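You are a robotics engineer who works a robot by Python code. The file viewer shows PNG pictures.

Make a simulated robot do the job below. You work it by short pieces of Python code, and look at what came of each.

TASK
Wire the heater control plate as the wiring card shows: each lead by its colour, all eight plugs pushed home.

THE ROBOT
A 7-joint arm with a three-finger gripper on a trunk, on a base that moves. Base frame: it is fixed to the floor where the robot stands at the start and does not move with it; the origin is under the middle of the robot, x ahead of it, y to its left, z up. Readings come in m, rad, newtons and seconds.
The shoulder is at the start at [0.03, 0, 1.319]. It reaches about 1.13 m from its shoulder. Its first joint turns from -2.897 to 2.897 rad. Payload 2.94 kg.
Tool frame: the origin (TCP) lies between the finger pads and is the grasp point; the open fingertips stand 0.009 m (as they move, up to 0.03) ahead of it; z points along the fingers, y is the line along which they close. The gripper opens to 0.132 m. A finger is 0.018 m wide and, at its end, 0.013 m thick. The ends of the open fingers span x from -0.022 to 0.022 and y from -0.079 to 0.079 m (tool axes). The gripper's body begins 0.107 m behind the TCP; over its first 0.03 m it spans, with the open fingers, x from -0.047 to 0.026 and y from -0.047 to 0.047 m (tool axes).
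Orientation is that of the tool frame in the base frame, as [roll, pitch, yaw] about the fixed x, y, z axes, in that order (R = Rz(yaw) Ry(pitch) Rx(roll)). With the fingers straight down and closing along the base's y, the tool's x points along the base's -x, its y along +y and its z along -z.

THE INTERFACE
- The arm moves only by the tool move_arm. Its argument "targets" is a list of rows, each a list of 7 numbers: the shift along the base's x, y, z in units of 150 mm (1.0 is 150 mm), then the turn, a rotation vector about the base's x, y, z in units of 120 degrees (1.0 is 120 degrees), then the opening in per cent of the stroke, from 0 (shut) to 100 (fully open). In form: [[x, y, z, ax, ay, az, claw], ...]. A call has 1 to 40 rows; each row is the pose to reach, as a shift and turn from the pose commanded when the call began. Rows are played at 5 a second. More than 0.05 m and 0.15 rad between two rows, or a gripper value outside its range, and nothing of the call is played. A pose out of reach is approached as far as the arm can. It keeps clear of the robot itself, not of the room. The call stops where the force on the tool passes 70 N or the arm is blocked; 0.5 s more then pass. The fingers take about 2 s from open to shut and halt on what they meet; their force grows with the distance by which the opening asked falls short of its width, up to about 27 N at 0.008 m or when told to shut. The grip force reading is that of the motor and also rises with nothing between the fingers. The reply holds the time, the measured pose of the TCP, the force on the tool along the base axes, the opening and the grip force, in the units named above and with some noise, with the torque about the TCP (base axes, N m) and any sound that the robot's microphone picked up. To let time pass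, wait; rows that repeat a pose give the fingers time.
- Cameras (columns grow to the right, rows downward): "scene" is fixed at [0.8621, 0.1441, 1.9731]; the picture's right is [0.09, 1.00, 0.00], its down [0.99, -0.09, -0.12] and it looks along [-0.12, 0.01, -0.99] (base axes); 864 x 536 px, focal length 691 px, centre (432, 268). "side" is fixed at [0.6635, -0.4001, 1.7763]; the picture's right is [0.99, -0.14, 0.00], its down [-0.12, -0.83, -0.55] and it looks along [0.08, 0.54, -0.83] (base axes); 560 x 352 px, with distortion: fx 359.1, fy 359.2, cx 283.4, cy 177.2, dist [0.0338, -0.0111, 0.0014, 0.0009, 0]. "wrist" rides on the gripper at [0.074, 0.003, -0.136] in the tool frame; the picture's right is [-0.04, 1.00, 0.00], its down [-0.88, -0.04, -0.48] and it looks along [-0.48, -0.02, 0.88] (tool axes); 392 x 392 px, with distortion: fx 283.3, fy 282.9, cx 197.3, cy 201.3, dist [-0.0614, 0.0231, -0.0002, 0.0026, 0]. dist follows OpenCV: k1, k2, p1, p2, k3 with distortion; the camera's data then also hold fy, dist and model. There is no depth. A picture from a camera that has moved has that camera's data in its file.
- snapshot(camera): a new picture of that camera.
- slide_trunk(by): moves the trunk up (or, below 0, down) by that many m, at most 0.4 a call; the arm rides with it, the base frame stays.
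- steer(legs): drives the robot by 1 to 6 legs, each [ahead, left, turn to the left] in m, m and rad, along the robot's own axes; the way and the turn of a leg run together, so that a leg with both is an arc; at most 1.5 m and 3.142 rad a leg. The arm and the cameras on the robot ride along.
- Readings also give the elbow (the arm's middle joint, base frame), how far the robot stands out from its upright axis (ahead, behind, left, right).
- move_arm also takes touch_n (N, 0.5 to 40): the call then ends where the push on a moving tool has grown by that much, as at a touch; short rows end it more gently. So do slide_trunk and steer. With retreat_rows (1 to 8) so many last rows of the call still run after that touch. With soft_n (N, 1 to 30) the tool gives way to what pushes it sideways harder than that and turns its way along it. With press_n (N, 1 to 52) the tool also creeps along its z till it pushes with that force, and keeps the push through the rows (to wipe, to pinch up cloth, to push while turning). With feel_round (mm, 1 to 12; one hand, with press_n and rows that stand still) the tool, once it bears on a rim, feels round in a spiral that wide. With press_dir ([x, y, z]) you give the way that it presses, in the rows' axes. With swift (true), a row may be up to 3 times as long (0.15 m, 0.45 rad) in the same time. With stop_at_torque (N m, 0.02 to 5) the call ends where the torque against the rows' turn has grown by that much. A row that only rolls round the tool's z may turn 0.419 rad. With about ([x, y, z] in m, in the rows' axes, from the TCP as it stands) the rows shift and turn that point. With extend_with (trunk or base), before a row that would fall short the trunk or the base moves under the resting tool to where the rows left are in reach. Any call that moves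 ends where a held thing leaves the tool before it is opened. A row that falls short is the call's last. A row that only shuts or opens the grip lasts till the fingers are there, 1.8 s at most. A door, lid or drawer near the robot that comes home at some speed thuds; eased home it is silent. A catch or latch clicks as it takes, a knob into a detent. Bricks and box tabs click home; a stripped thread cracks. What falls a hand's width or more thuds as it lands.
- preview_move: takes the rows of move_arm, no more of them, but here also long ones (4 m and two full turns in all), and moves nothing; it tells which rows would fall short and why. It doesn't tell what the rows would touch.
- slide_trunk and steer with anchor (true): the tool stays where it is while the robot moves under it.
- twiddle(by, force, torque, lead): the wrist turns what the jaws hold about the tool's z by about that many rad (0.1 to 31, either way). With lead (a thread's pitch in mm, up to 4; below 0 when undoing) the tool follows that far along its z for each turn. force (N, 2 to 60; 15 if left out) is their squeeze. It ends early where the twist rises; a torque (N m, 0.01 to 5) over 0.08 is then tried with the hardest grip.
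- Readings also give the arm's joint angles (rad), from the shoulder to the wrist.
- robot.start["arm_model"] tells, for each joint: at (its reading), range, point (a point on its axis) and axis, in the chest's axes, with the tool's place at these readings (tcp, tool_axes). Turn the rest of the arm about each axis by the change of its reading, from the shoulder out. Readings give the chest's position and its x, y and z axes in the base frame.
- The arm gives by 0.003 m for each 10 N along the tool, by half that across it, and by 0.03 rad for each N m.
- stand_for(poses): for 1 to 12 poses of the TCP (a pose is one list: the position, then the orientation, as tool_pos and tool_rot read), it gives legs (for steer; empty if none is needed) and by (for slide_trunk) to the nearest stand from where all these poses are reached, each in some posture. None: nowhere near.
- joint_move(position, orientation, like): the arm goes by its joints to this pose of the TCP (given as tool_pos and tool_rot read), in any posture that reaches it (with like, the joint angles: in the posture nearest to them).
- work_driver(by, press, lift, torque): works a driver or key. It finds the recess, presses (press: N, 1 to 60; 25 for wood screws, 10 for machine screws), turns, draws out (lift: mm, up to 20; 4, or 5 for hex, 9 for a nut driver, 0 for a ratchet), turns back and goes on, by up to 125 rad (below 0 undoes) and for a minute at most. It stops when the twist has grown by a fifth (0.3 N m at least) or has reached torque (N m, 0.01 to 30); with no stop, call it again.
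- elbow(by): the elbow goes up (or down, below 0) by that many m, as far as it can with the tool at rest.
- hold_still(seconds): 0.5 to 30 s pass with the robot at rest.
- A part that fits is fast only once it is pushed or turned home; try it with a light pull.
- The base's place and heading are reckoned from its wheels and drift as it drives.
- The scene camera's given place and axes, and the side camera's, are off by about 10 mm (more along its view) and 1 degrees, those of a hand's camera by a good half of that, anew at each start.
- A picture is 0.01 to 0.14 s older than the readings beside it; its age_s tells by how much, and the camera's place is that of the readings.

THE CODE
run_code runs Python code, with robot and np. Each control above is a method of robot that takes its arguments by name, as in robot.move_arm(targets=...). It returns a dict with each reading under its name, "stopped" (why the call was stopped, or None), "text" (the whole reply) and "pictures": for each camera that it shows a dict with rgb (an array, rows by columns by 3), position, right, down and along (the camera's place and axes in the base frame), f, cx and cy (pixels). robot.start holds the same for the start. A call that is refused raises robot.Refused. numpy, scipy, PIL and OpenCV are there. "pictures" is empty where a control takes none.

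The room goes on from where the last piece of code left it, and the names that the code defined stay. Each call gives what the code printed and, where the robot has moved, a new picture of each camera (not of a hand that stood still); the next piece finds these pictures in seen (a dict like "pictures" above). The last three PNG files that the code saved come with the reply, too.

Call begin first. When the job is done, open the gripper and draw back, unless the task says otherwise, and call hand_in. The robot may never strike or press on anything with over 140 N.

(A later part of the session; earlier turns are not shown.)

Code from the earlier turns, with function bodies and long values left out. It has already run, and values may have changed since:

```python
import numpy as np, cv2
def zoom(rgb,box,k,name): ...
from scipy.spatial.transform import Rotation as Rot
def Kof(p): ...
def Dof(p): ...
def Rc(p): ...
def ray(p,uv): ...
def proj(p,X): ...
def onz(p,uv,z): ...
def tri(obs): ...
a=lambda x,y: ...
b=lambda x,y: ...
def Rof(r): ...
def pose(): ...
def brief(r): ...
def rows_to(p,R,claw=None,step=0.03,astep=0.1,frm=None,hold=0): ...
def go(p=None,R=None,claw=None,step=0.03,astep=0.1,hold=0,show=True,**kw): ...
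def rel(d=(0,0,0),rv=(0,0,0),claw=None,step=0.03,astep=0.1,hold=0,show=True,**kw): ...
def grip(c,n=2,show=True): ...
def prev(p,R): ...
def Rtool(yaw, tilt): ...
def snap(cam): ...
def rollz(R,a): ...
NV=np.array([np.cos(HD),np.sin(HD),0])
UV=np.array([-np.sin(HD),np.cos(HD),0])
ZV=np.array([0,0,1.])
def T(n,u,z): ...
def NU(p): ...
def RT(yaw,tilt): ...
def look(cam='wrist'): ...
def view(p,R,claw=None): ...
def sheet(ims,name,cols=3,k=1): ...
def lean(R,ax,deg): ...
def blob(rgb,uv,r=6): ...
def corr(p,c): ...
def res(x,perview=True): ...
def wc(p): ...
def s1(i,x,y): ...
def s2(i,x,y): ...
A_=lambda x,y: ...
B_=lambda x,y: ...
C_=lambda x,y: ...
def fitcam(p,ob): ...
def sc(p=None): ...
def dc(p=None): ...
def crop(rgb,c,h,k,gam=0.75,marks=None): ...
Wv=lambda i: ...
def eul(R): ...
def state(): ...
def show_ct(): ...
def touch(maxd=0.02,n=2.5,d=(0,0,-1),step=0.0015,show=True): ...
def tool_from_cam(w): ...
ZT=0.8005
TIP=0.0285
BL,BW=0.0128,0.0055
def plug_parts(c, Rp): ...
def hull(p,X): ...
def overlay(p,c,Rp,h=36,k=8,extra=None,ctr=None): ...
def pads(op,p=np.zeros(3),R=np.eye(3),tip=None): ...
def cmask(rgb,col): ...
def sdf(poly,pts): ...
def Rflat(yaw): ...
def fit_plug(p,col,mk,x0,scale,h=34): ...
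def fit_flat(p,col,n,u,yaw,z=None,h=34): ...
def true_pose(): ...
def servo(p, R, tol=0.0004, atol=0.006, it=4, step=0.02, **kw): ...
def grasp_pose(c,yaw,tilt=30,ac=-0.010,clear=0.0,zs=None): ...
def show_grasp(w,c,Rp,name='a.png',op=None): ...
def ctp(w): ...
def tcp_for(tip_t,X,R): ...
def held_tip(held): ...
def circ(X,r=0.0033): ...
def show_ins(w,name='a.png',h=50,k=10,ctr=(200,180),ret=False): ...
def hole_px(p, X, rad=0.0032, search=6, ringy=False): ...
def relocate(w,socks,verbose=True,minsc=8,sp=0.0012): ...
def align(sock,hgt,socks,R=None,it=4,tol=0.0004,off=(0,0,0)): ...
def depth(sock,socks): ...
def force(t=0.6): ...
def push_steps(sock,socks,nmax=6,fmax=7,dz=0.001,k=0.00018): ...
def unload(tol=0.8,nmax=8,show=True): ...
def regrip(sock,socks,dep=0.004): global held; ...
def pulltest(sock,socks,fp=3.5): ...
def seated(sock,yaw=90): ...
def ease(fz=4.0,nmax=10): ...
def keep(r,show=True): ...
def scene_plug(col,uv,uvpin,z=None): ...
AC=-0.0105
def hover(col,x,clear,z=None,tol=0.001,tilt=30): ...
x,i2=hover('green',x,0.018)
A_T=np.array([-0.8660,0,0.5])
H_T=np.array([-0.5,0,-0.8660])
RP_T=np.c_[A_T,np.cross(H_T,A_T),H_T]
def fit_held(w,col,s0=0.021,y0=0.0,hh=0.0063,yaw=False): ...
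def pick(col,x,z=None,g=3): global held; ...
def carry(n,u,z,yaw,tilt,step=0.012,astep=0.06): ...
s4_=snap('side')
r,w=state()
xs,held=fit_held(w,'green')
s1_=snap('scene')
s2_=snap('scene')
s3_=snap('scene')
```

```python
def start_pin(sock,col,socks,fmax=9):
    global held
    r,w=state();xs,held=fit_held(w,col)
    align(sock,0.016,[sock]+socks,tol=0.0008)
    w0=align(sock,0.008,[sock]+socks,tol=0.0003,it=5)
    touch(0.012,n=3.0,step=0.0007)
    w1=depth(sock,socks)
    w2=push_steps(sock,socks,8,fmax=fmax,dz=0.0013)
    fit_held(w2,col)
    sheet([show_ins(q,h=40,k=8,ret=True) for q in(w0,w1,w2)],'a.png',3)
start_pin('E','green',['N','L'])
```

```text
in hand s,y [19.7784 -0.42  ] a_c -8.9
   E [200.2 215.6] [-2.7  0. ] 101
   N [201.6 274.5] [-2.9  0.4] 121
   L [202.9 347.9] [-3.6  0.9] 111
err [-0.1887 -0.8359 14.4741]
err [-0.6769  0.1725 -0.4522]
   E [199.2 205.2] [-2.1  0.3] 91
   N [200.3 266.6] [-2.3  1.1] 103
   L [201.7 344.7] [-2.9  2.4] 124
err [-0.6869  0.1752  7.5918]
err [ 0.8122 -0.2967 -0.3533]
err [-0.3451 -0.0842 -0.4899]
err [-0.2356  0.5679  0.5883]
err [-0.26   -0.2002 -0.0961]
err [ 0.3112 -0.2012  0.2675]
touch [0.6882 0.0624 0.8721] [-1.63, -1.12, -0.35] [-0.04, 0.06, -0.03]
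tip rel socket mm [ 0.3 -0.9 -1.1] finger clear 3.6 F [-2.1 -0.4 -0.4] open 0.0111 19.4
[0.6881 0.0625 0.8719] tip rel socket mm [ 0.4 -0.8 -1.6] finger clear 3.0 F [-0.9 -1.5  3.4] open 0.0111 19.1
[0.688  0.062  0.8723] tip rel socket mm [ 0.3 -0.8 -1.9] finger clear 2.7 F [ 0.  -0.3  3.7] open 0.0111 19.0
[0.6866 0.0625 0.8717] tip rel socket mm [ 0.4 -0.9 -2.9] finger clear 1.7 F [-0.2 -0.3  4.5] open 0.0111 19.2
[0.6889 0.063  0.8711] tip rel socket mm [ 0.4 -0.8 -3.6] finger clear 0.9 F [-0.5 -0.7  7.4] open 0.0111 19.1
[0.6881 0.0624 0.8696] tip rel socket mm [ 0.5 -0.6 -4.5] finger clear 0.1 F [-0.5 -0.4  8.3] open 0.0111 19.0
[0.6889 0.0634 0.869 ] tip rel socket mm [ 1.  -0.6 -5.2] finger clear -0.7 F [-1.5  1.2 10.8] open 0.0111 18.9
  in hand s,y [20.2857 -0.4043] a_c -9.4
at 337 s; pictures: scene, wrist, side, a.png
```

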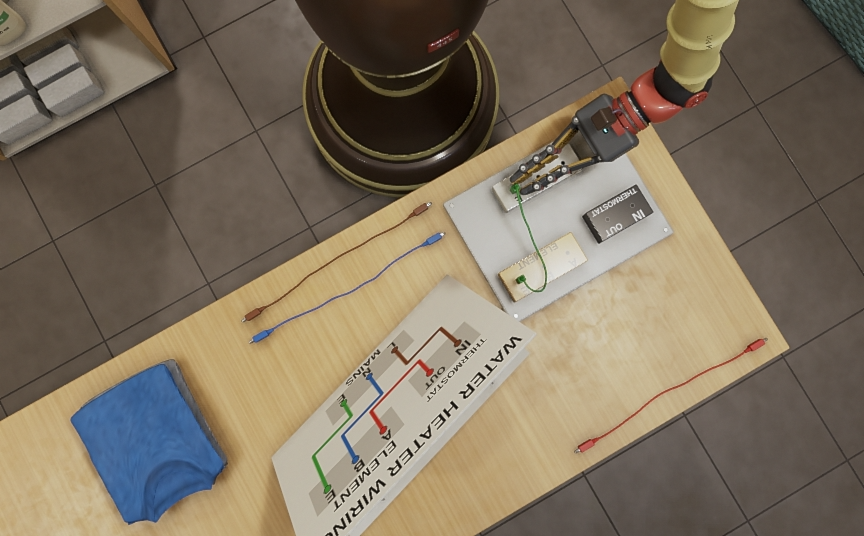

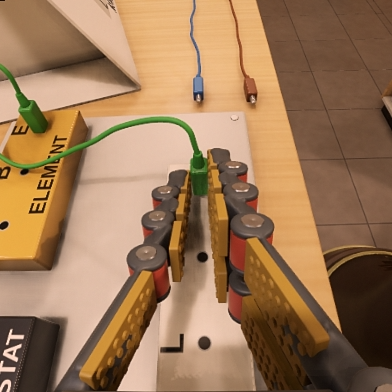

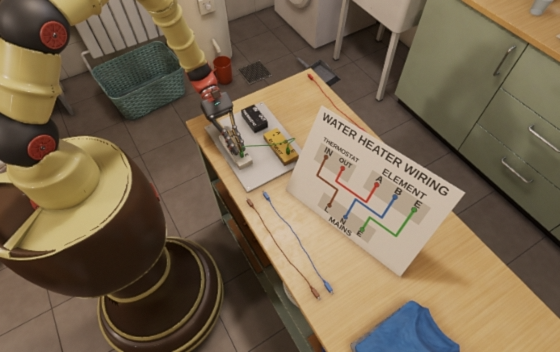

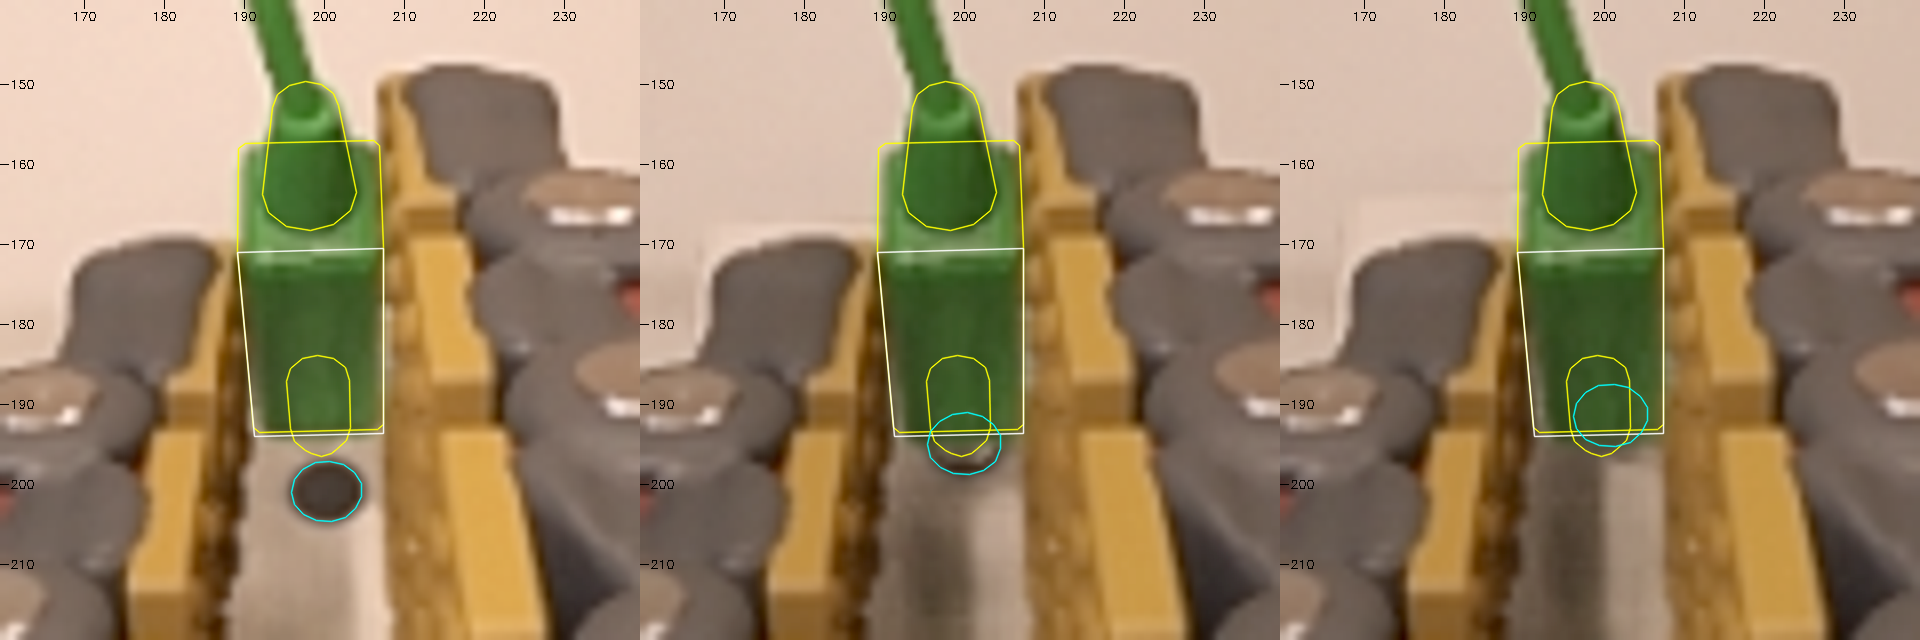

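```python
def push_home(sock,socks,fmax=22,dep=0.0045):
    ease(1.0)
    grip(14,3,show=False)
    wa=depth(sock,socks);ia=show_ins(wa,h=40,k=8,ret=True)
    wb=regrip(sock,socks,dep);ib=show_ins(wb,h=40,k=8,ret=True,ctr=(200,195))
    grip(0,3,show=False)
    depth(sock,socks)
    w=push_steps(sock,socks,18,fmax=fmax,dz=0.0018);ic=show_ins(w,h=40,k=8,ret=True,ctr=(200,195))
    sheet([ia,ib,ic],'b.png',3)
def let_go(sock,socks,yaw=90):
    ease(4.0)
    grip(20,3,show=False)
    pt,Rt=pose();rel(-Rt[:,2]*0.04,step=0.01,show=False)
    r,w=state();w=relocate(w,socks)
    sheet([overlay(wc(w),*seated(sock,yaw),30,10),overlay(wc(w),seated(sock)[0],None,30,10)],'a.png',2)
push_home('E',['N','L'])
let_go('E',['N','L'])
```

```text
eased [1.88 0.77 2.02]
tip rel socket mm [-0.4 -0.6 -4.8] finger clear -0.2 F [0.6 1.2 2.7] open 0.0179 0.0
  regrip err [-0.4 13.2 -9.4]
  regrip err [-0.  -0.2  0.3]
tip rel socket mm [-0.2 -0.1 -5.1] finger clear 8.9 F [ 0.5  0.6 -0.3] open 0.0112 27.1
[0.6882 0.049  0.8779] tip rel socket mm [-0.1 -0.1 -5.4] finger clear 8.6 F [-1.4  0.2  4.4] open 0.0112 27.5
[0.6883 0.0492 0.8778] tip rel socket mm [-0.1 -0.1 -4.9] finger clear 9.0 F [-0.  -1.8  7.7] open 0.0112 26.6
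[0.6875 0.0496 0.8756] tip rel socket mm [-0.1 -0.1 -7.3] finger clear 6.7 F [-0.8  0.7  7.5] open 0.0112 26.5
   >> heard: snap
   >> heard: snap
[0.6878 0.0497 0.8738] tip rel socket mm [-0.2 -0.1 -8.9] finger clear 5.0 F [ 0.7 -1.4  7.5] open 0.0112 27.0
[0.6878 0.0497 0.8733] tip rel socket mm [-0.1 -0.2 -9.3] finger clear 4.6 F [-0.4  0.4 12.6] open 0.0112 26.7
[0.6894 0.0492 0.8736] tip rel socket mm [-0.2 -0.1 -8.9] finger clear 5.1 F [-1.3  0.6 17.3] open 0.0112 26.8
[0.6894 0.0496 0.8734] tip rel socket mm [-0.1 -0.2 -9.4] finger clear 4.6 F [-0.2 -1.7 23.8] open 0.0112 26.4
eased [1.68 0.29 5.06]
   N [199.2 239.3] [-1.4  0.8] 127
   L [200.1 308.9] [-1.7  1.1] 143
at 358 s; pictures: scene, wrist, side, b.png, a.png
```

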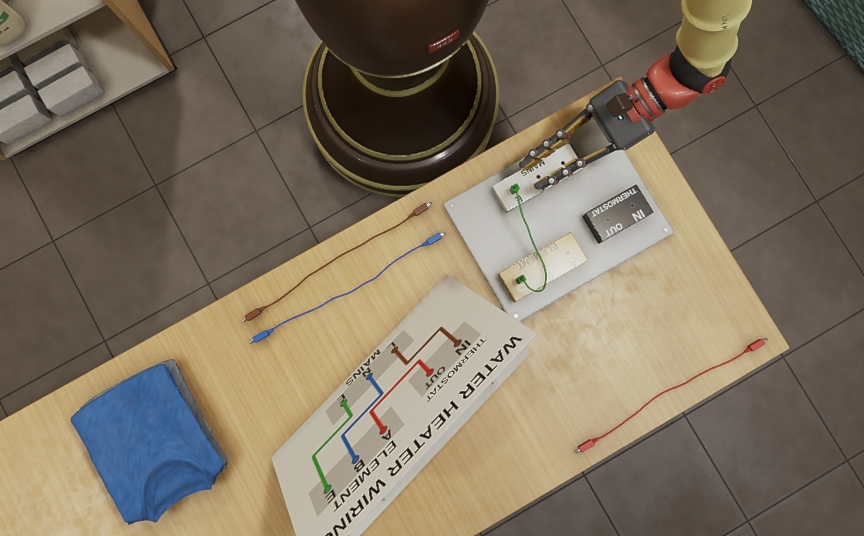

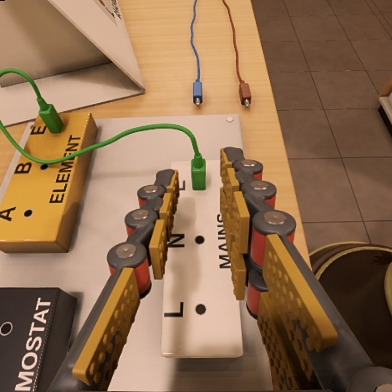

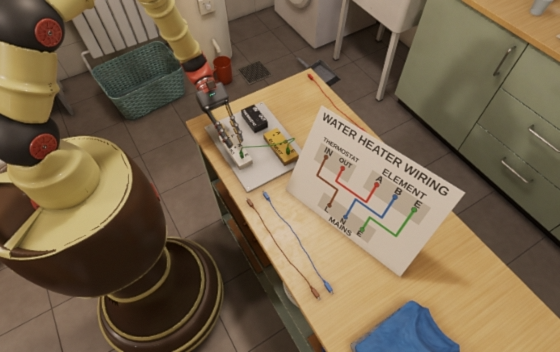

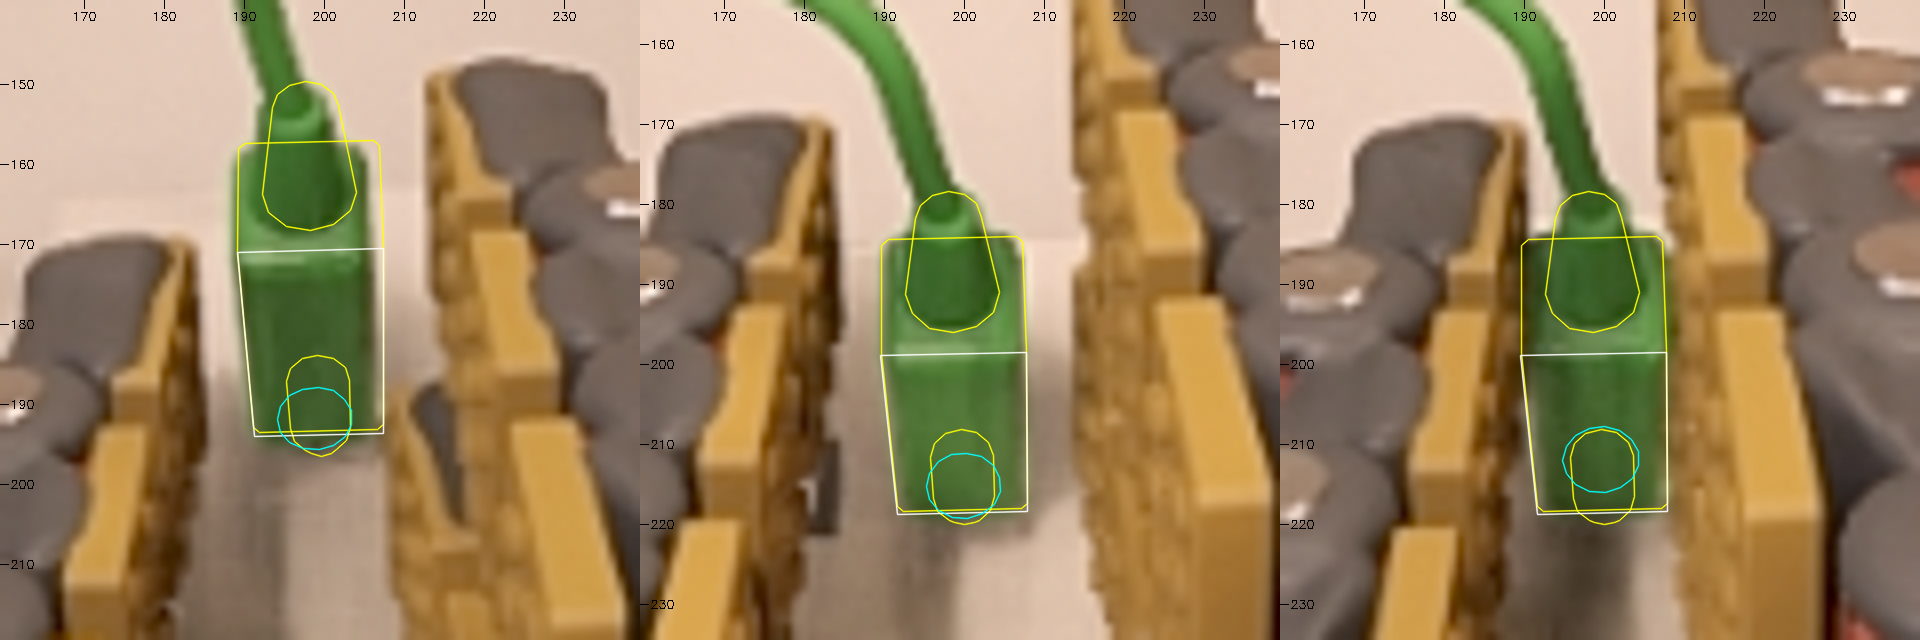

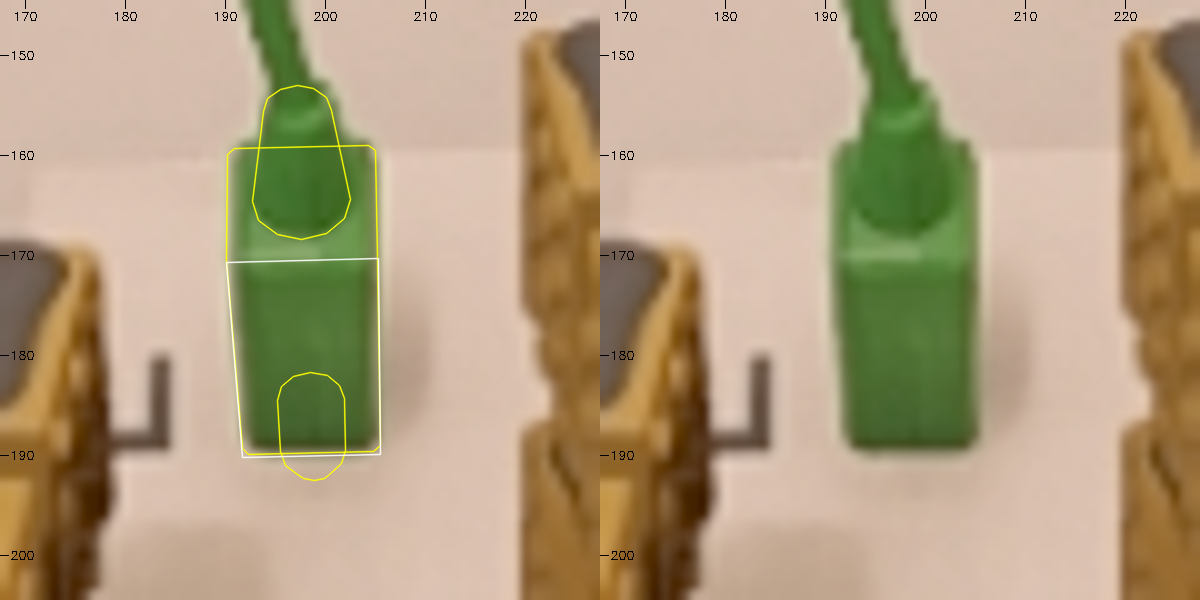

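```python
def cable3d(col,cams,nr,ur,zr=(0.803,0.96),res=0.002,thr=0.5):
    g=np.mgrid[nr[0]:nr[1]:res,ur[0]:ur[1]:res,zr[0]:zr[1]:res].reshape(3,-1).T
    X=g[:,:1]*NV+g[:,1:2]*UV+g[:,2:]*ZV;ok=np.ones(len(X),bool)
    for p,m in cams:
        Xc=(X-p['position'])@Rc(p);xn=Xc[:,:2]/Xc[:,2:];r2=(xn**2).sum(1,keepdims=True);D=Dof(p);xn=xn*(1+D[0]*r2+D[1]*r2**2)
        uv=np.round(xn*[p['f'],p.get('fy',p['f'])]+[p['cx'],p['cy']]).astype(int);H_,W_=m.shape
        ins=(uv[:,0]>=0)&(uv[:,0]<W_)&(uv[:,1]>=0)&(uv[:,1]<H_);v=np.zeros(len(X),bool);v[ins]=m[uv[ins,1],uv[ins,0]];ok&=v
    return g[ok]
r,w=state();p1=wc(w);p2=sc(snap('scene'))
dil=lambda m:cv2.dilate(m.astype(np.uint8),np.ones((2,2)))>0
gm=lambda rgb:(rgb[...,1].astype(float)>1.08*rgb[...,0])&(rgb[...,1].astype(float)>1.15*rgb[...,2])
Pn=cable3d('green',[(p1,dil(gm(p1['rgb']))),(p2,dil(gm(p2['rgb'])))],(0.68,0.89),(-0.06,0.06))
for n_ in np.arange(0.68,0.89,0.01):
    q=Pn[(Pn[:,0]>=n_)&(Pn[:,0]<n_+0.01)]
    if len(q): print(round(n_,2),q[:,1:].min(0),q[:,1:].max(0))
```

```text
0.68 [0.022 0.823] [0.044 0.883]
0.69 [0.016 0.823] [0.042 0.897]
0.7 [0.018 0.883] [0.03  0.895]
0.71 [0.016 0.883] [0.024 0.893]
0.72 [0.014 0.879] [0.02  0.889]
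0.73 [0.012 0.875] [0.018 0.885]
0.74 [0.012 0.869] [0.016 0.879]
0.75 [0.012 0.861] [0.018 0.873]
0.76 [0.01  0.859] [0.016 0.869]
0.77 [0.01  0.853] [0.014 0.863]
0.78 [0.002 0.849] [0.014 0.897]
0.79 [-0.004  0.843] [0.014 0.919]
0.8 [-0.006  0.841] [0.014 0.921]
0.81 [-0.042  0.803] [0.014 0.921]
0.82 [-0.048  0.803] [0.012 0.899]
0.83 [-0.044  0.803] [0.008 0.899]
0.84 [-0.042  0.803] [0.004 0.897]
0.85 [-0.02   0.803] [-0.006  0.869]
at 358 s; pictures: scene, wrist, side
```

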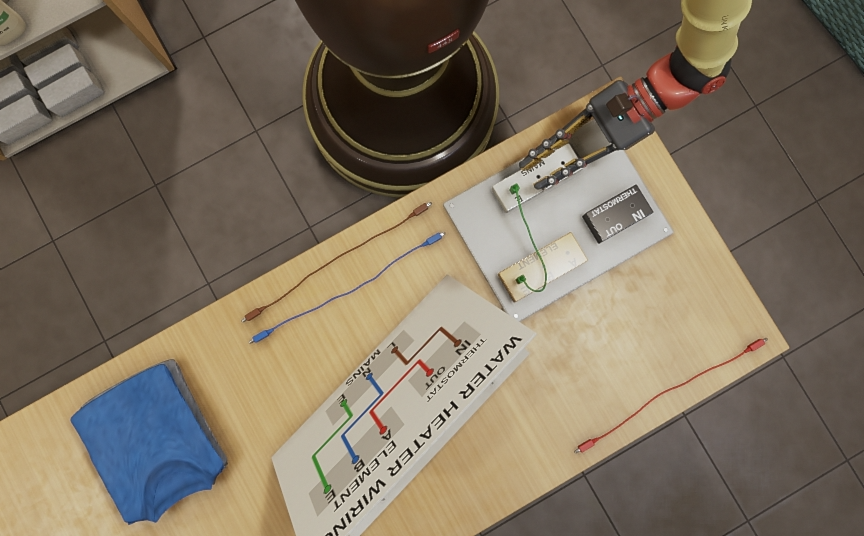

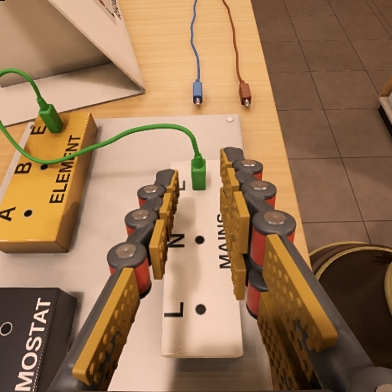

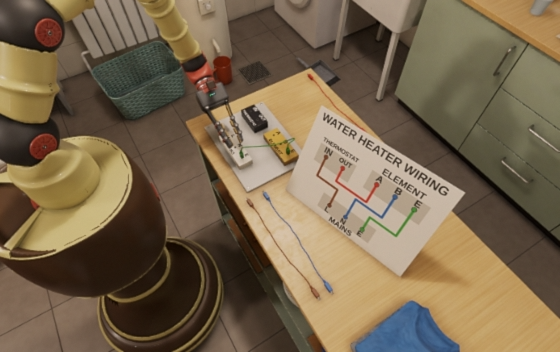

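```python
def tipgo(n,u,z,yaw,tilt,step=0.015,astep=0.08,**kw):
    R=RT(yaw,tilt);r=go(T(n,u,z)-R@np.array([0,0,TIP]),R,step=step,astep=astep,show=False,**kw)
    print('tip',NU(pose()[0]+pose()[1]@np.array([0,0,TIP])),r['ft_force'],r['stopped'] or '');return r
rel((0,0,0.04),show=False)
tipgo(0.765,0.07,0.92,90,-15,claw=4)
tipgo(0.768,0.06,0.832,90,-15)
tipgo(0.768,-0.03,0.832,90,-15,step=0.004,touch_n=3);s1_=snap('wrist')
tipgo(0.768,0.05,0.832,90,-15,step=0.006);s2_=snap('wrist')
tipgo(0.768,0.10,0.93,90,-30)
sheet([s1_['rgb'],s2_['rgb']],'a.png',2,2)
```

```text
tip [0.7653 0.0698 0.9189] [0.0, 0.4, 0.4] 
tip [0.7675 0.0605 0.8328] [-0.2, -0.5, -0.3] 
tip [ 0.7682 -0.0296  0.8324] [0.2, -0.5, 0.6] 
tip [0.7685 0.0504 0.8311] [0.3, 0.4, 0.5] 
tip [0.7676 0.0987 0.9317] [-0.2, 0.7, -0.3]
at 375 s; pictures: scene, wrist, side, a.png
```

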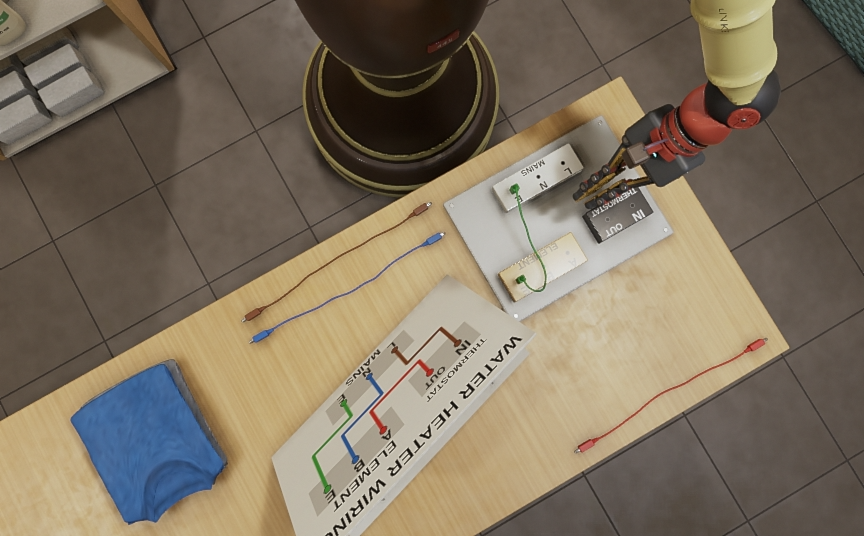

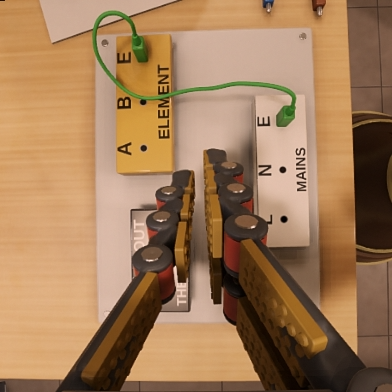

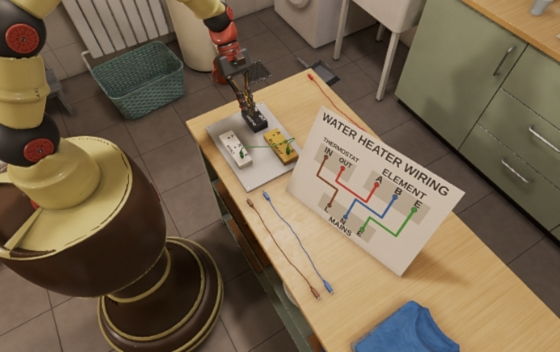

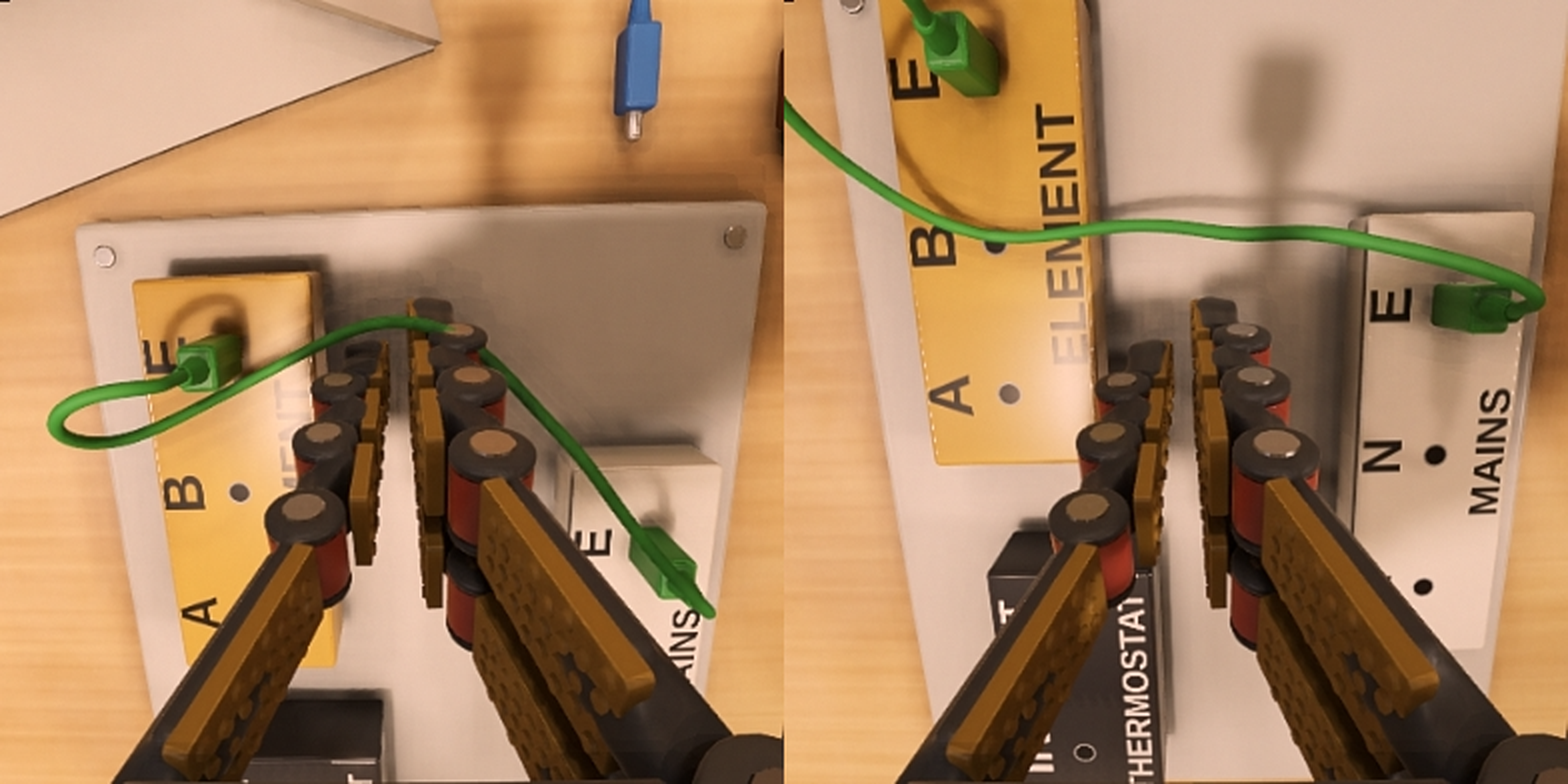

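```python
def tipR(n,u,z,R,step=0.015,astep=0.08,**kw):
    r=go(T(n,u,z)-R@np.array([0,0,TIP]),R,step=step,astep=astep,show=False,**kw)
    print('tip',NU(pose()[0]+pose()[1]@np.array([0,0,TIP])),r['ft_force'],r['stopped'] or '');return r
Rs=lean(RT(0,0),NV,-25)
tipR(0.857,0.08,0.93,Rs,claw=0)
tipR(0.858,0.05,0.849,Rs);s0_=snap('wrist')
tipR(0.858,-0.02,0.849,Rs,step=0.004,touch_n=3);s1_=snap('wrist')
tipR(0.858,-0.06,0.849,Rs,step=0.004,touch_n=3);s2_=snap('wrist')
tipR(0.858,0.05,0.849,Rs,step=0.006);s3_=snap('wrist')
tipR(0.84,0.11,0.93,Rs)
sheet([q['rgb'] for q in(s0_,s1_,s2_,s3_)],'a.png',4,1.2)
```

```text
tip [0.8582 0.0809 0.9297] [-0.6, 1.2, 0.6] 
tip [0.8567 0.0505 0.8502] [0.7, 0.7, 0.7] 
tip [ 0.8581 -0.0211  0.8478] [-0.8, -0.5, -0.2] 
tip [ 0.8581 -0.0593  0.8492] [-0.8, 0.0, -0.1] 
tip [0.8572 0.0498 0.8482] [0.3, -0.9, -0.1] 
tip [0.8412 0.1093 0.9305] [-0.1, 0.6, -0.2]
at 394 s; pictures: scene, wrist, side, a.png
```

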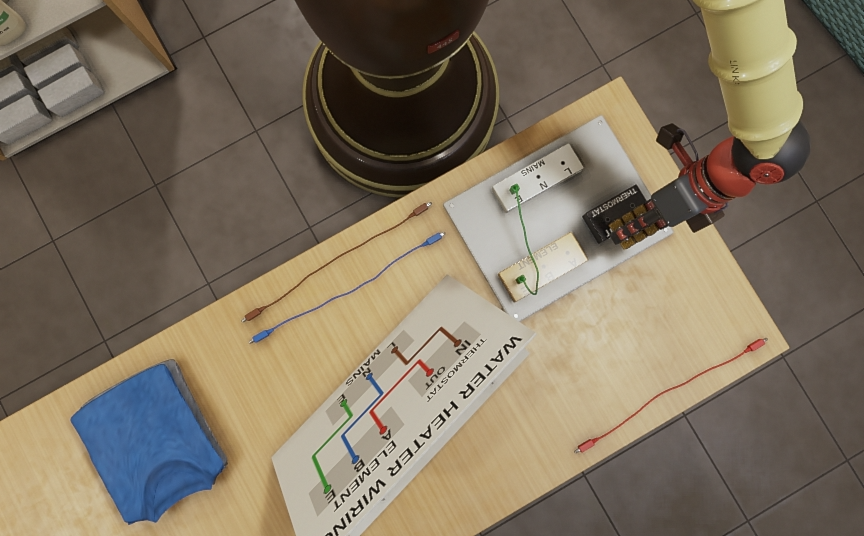

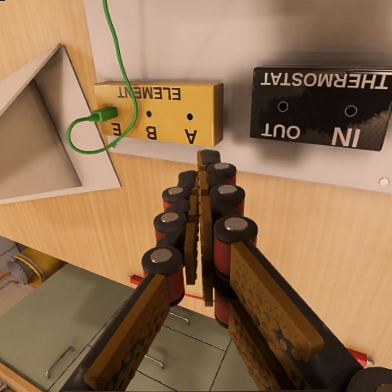

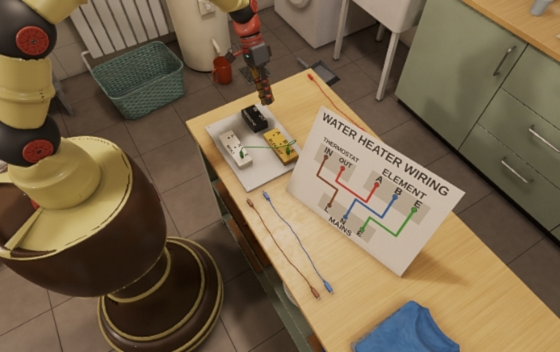

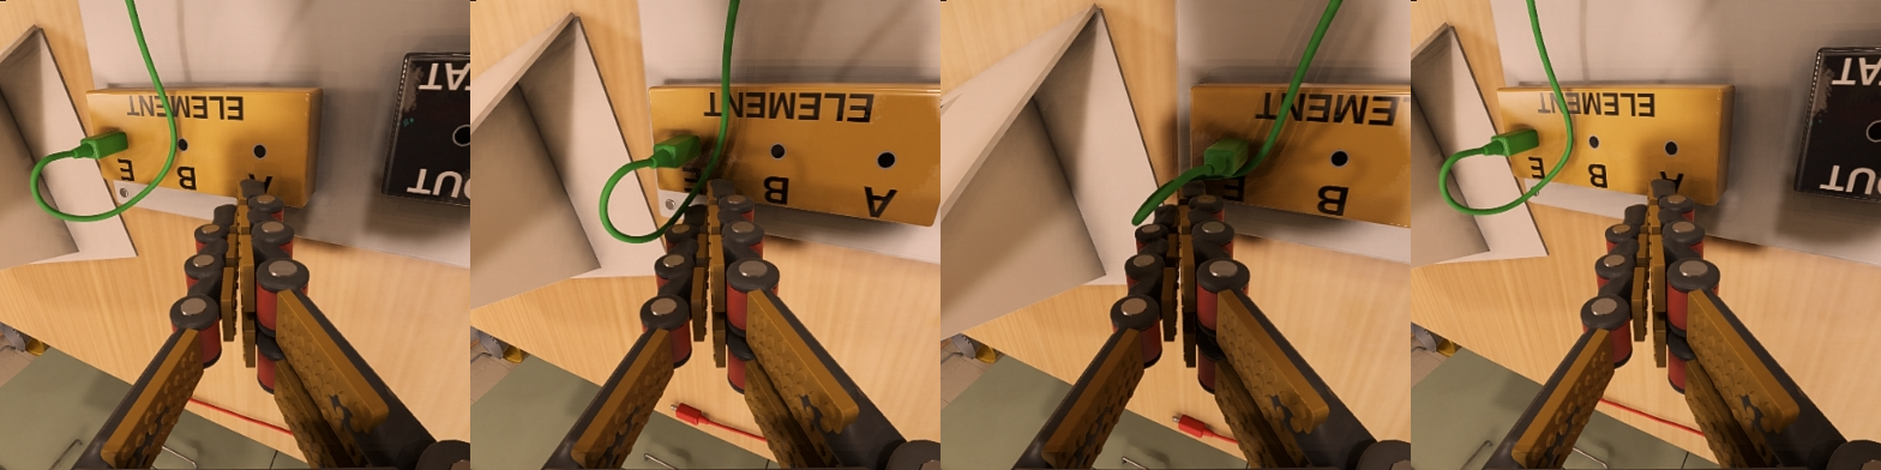

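```python
go(T(0.75,0.12,1.0),RT(45,0),claw=17,show=False)
go(T(0.69,0.02,1.0),RT(90,0),show=False)
x=scene_plug('blue',(434,239),(443,234))
c=T(x[0],x[1],ZT+BW);pg,Rg=grasp_pose(c,x[2],30,AC,0.06);print(prev(pg,Rg))
go(T(0.688,-0.13,0.98),RT(90,20),show=False)
go(pg,Rg)
x,i1=hover('blue',x,0.04,tol=0.003)
x,i2=hover('blue',x,0.018)
sheet([i1,i2],'a.png',2)
```

```text
scene [ 0.6892 -0.1222  0.806 ] [ 0.6879 -0.1221 90.5223]
every row is in reach
t 403.4 pos [0.6861, 0.1536, 0.8963] rot [3.14, 0.52, -1.14] F [-0.3, -0.3, -0.5] T [-0.01, 0.01, -0.01] open 0.0222 g 0.1 q [0.625, 0.504, 0.581, 1.534, 0.527, 0.916, -2.618]  
hover 0.04 fit [ 0.6896 -0.1208 89.619 ]
hover 0.018 fit [ 0.6897 -0.118  89.4955]
at 410 s; pictures: scene, wrist, side, a.png
```

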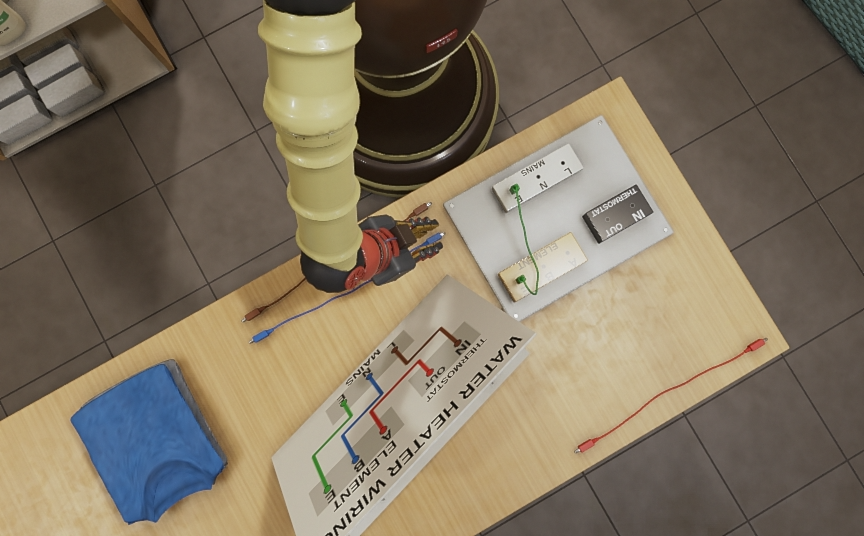

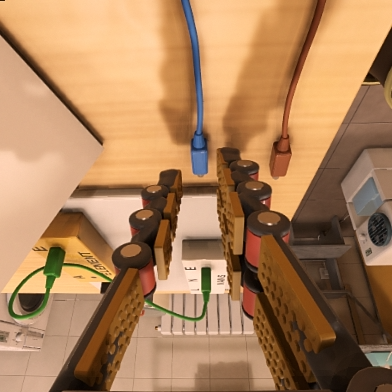

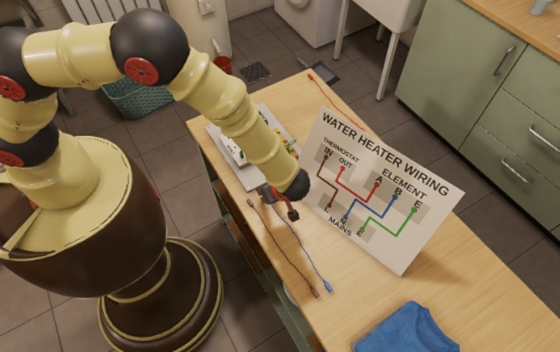

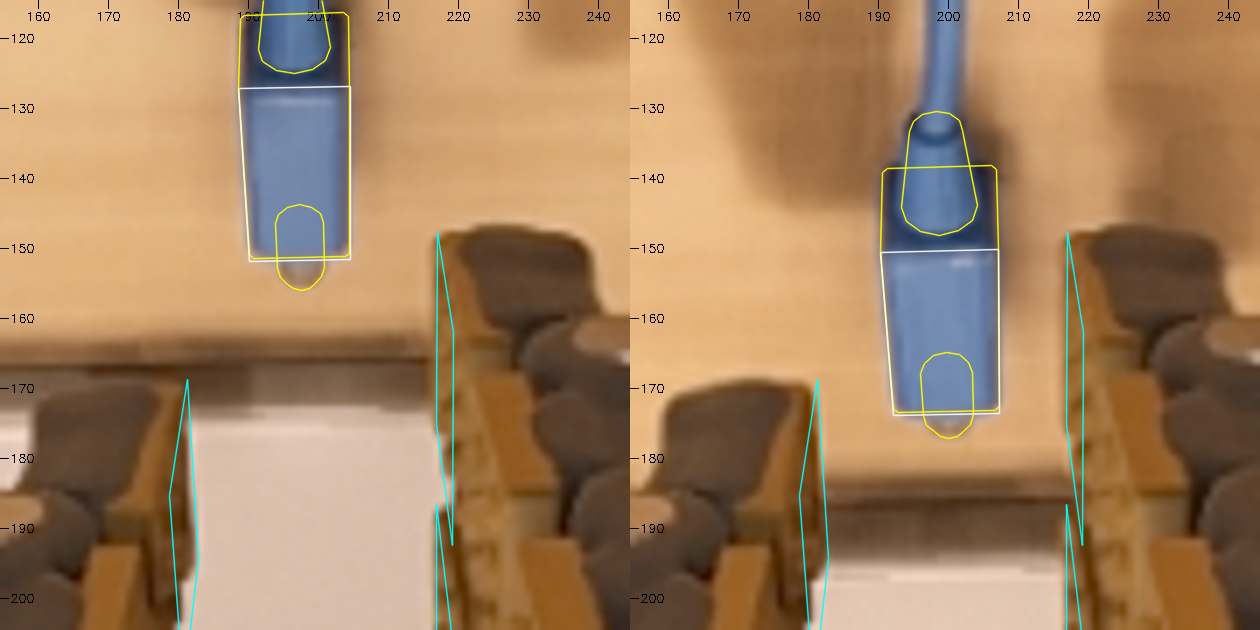

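```python
pick('blue',x)
```

```text
hover 0.0035 fit [ 0.6901 -0.1208 89.6482]
touch [ 0.6899 -0.1354  0.8354] [-0.02, -0.1, 0.4] [-0.02, 0.0, 0.03]
  in hand s,y [ 19.203    1.1385 285.7797] a_c -8.3
touch [ 0.6884 -0.1372  0.8365] [-0.07, -0.03, 0.19] [0.02, -0.02, -0.01]
  in hand s,y [21.3862 -0.5901 98.5552] a_c -10.5
t 421.7 pos [0.6853, 0.1547, 0.8365] rot [-3.139, 0.528, -1.153] F [-0.1, 0.7, 0.3] T [-0.01, 0.02, -0.02] open 0.0107 g 20.0 q [0.632, 0.602, 0.627, 1.473, 0.576, 0.852, -2.676]  
  in hand s,y [21.6408 -0.4768] a_c -10.7
  in hand s,y [22.65   -0.4512] a_c -11.7
t 423.9 pos [0.6845, 0.1538, 0.8508] rot [-3.139, 0.528, -1.153] F [-0.3, 0.6, 0.8] T [0.03, -0.02, 0.0] open 0.0107 g 19.6 q [0.632, 0.574, 0.621, 1.491, 0.569, 0.866, -2.663]
at 424 s; pictures: scene, wrist, side, a.png
```

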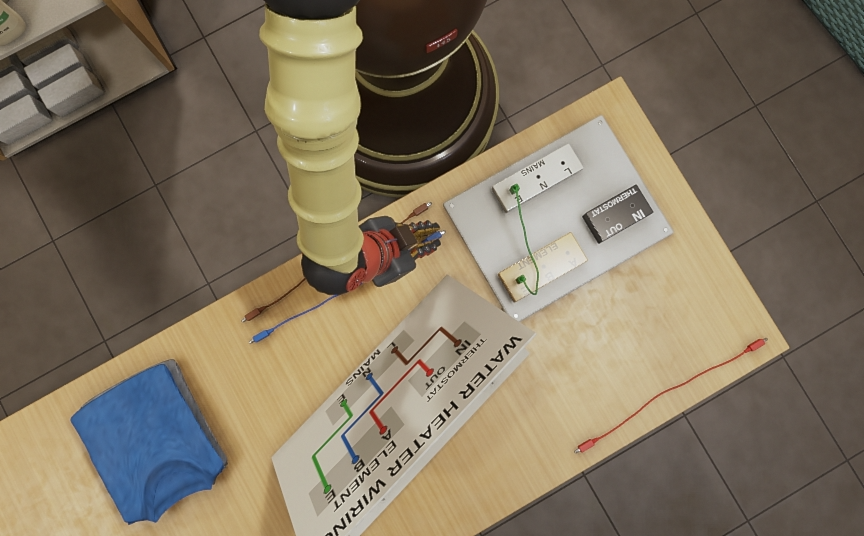

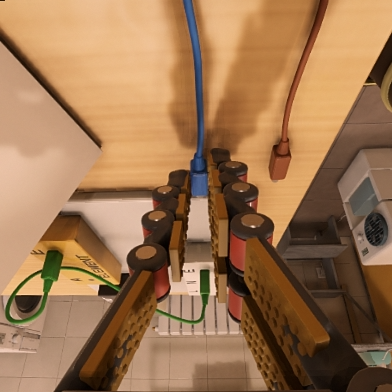

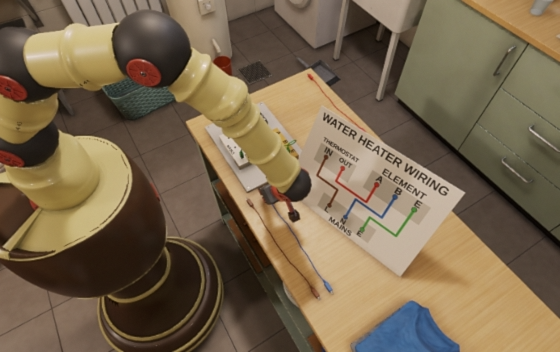

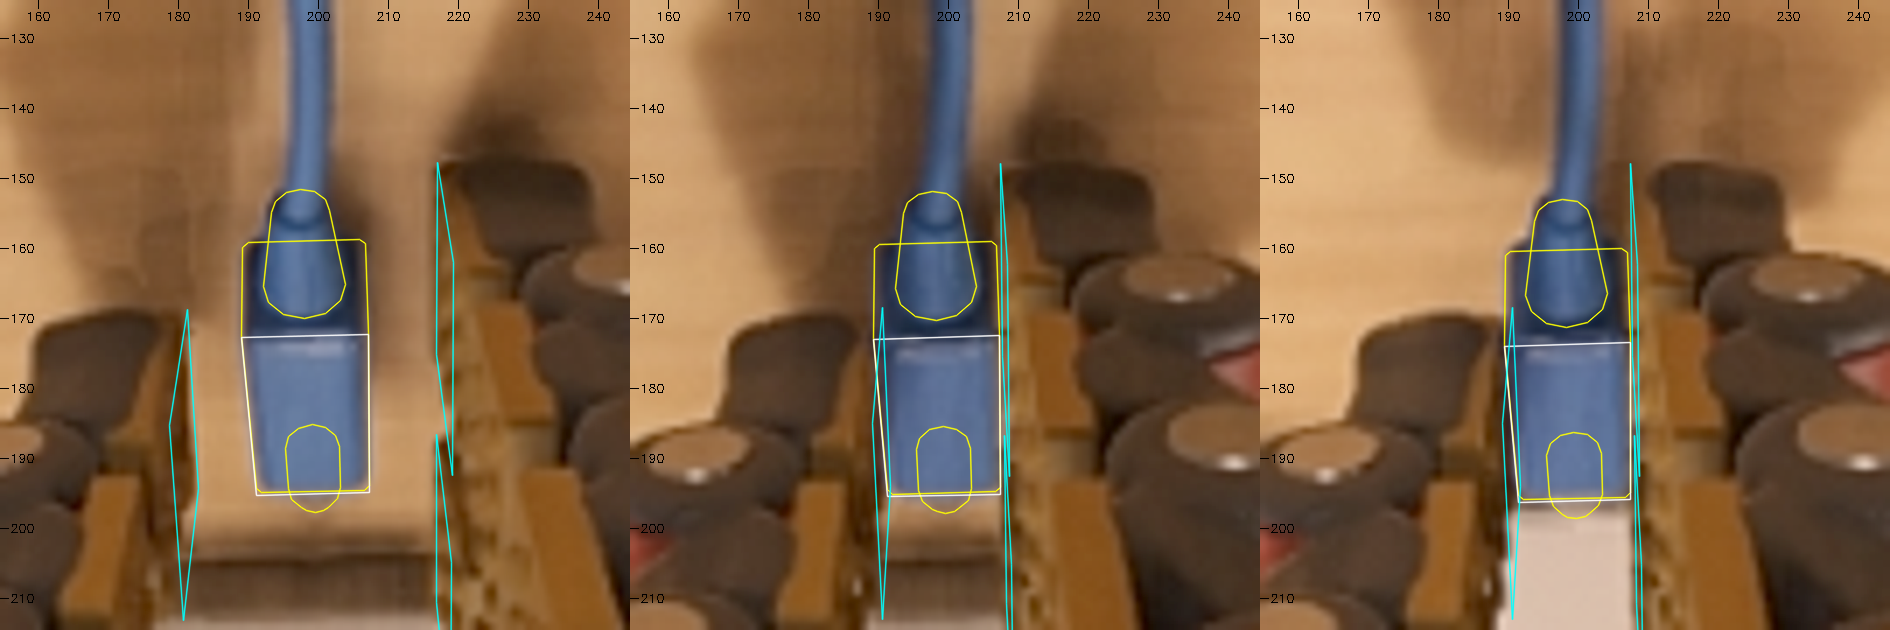

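```python
carry(0.685,-0.07,0.89,90,15)
carry(0.68,0.0,0.915,90,0)
carry(0.68,0.07,0.91,90,-25)
carry(0.687,0.081,0.866,90,-60)
r,w=state();xs,held=fit_held(w,'blue');show_ins(w,h=70,k=7,ctr=(200,200))
```

```text
carry [ 0.6869 -0.068   0.8906] [0.0, -1.2, -0.9] 0.0107 [0.473, 0.297, 0.606, 1.712, 0.377, 0.682, -2.356] 
carry [ 0.6781 -0.0026  0.9152] [-0.5, -0.6, -0.2] 0.0107 [0.185, 0.131, 0.595, 1.892, -0.003, 0.513, -1.749] 
carry [0.6815 0.0706 0.9103] [0.8, -0.8, -0.2] 0.0107 [-0.264, 0.147, 0.695, 1.794, -0.653, 0.735, -0.766] 
carry [0.6843 0.0835 0.8633] [0.2, -0.6, -0.5] 0.0114 [-0.553, 0.56, 0.749, 1.471, -0.892, 1.255, -0.316] 
  in hand s,y [20.4431 -0.4851] a_c -9.5
at 434 s; pictures: scene, wrist, side, a.png
```

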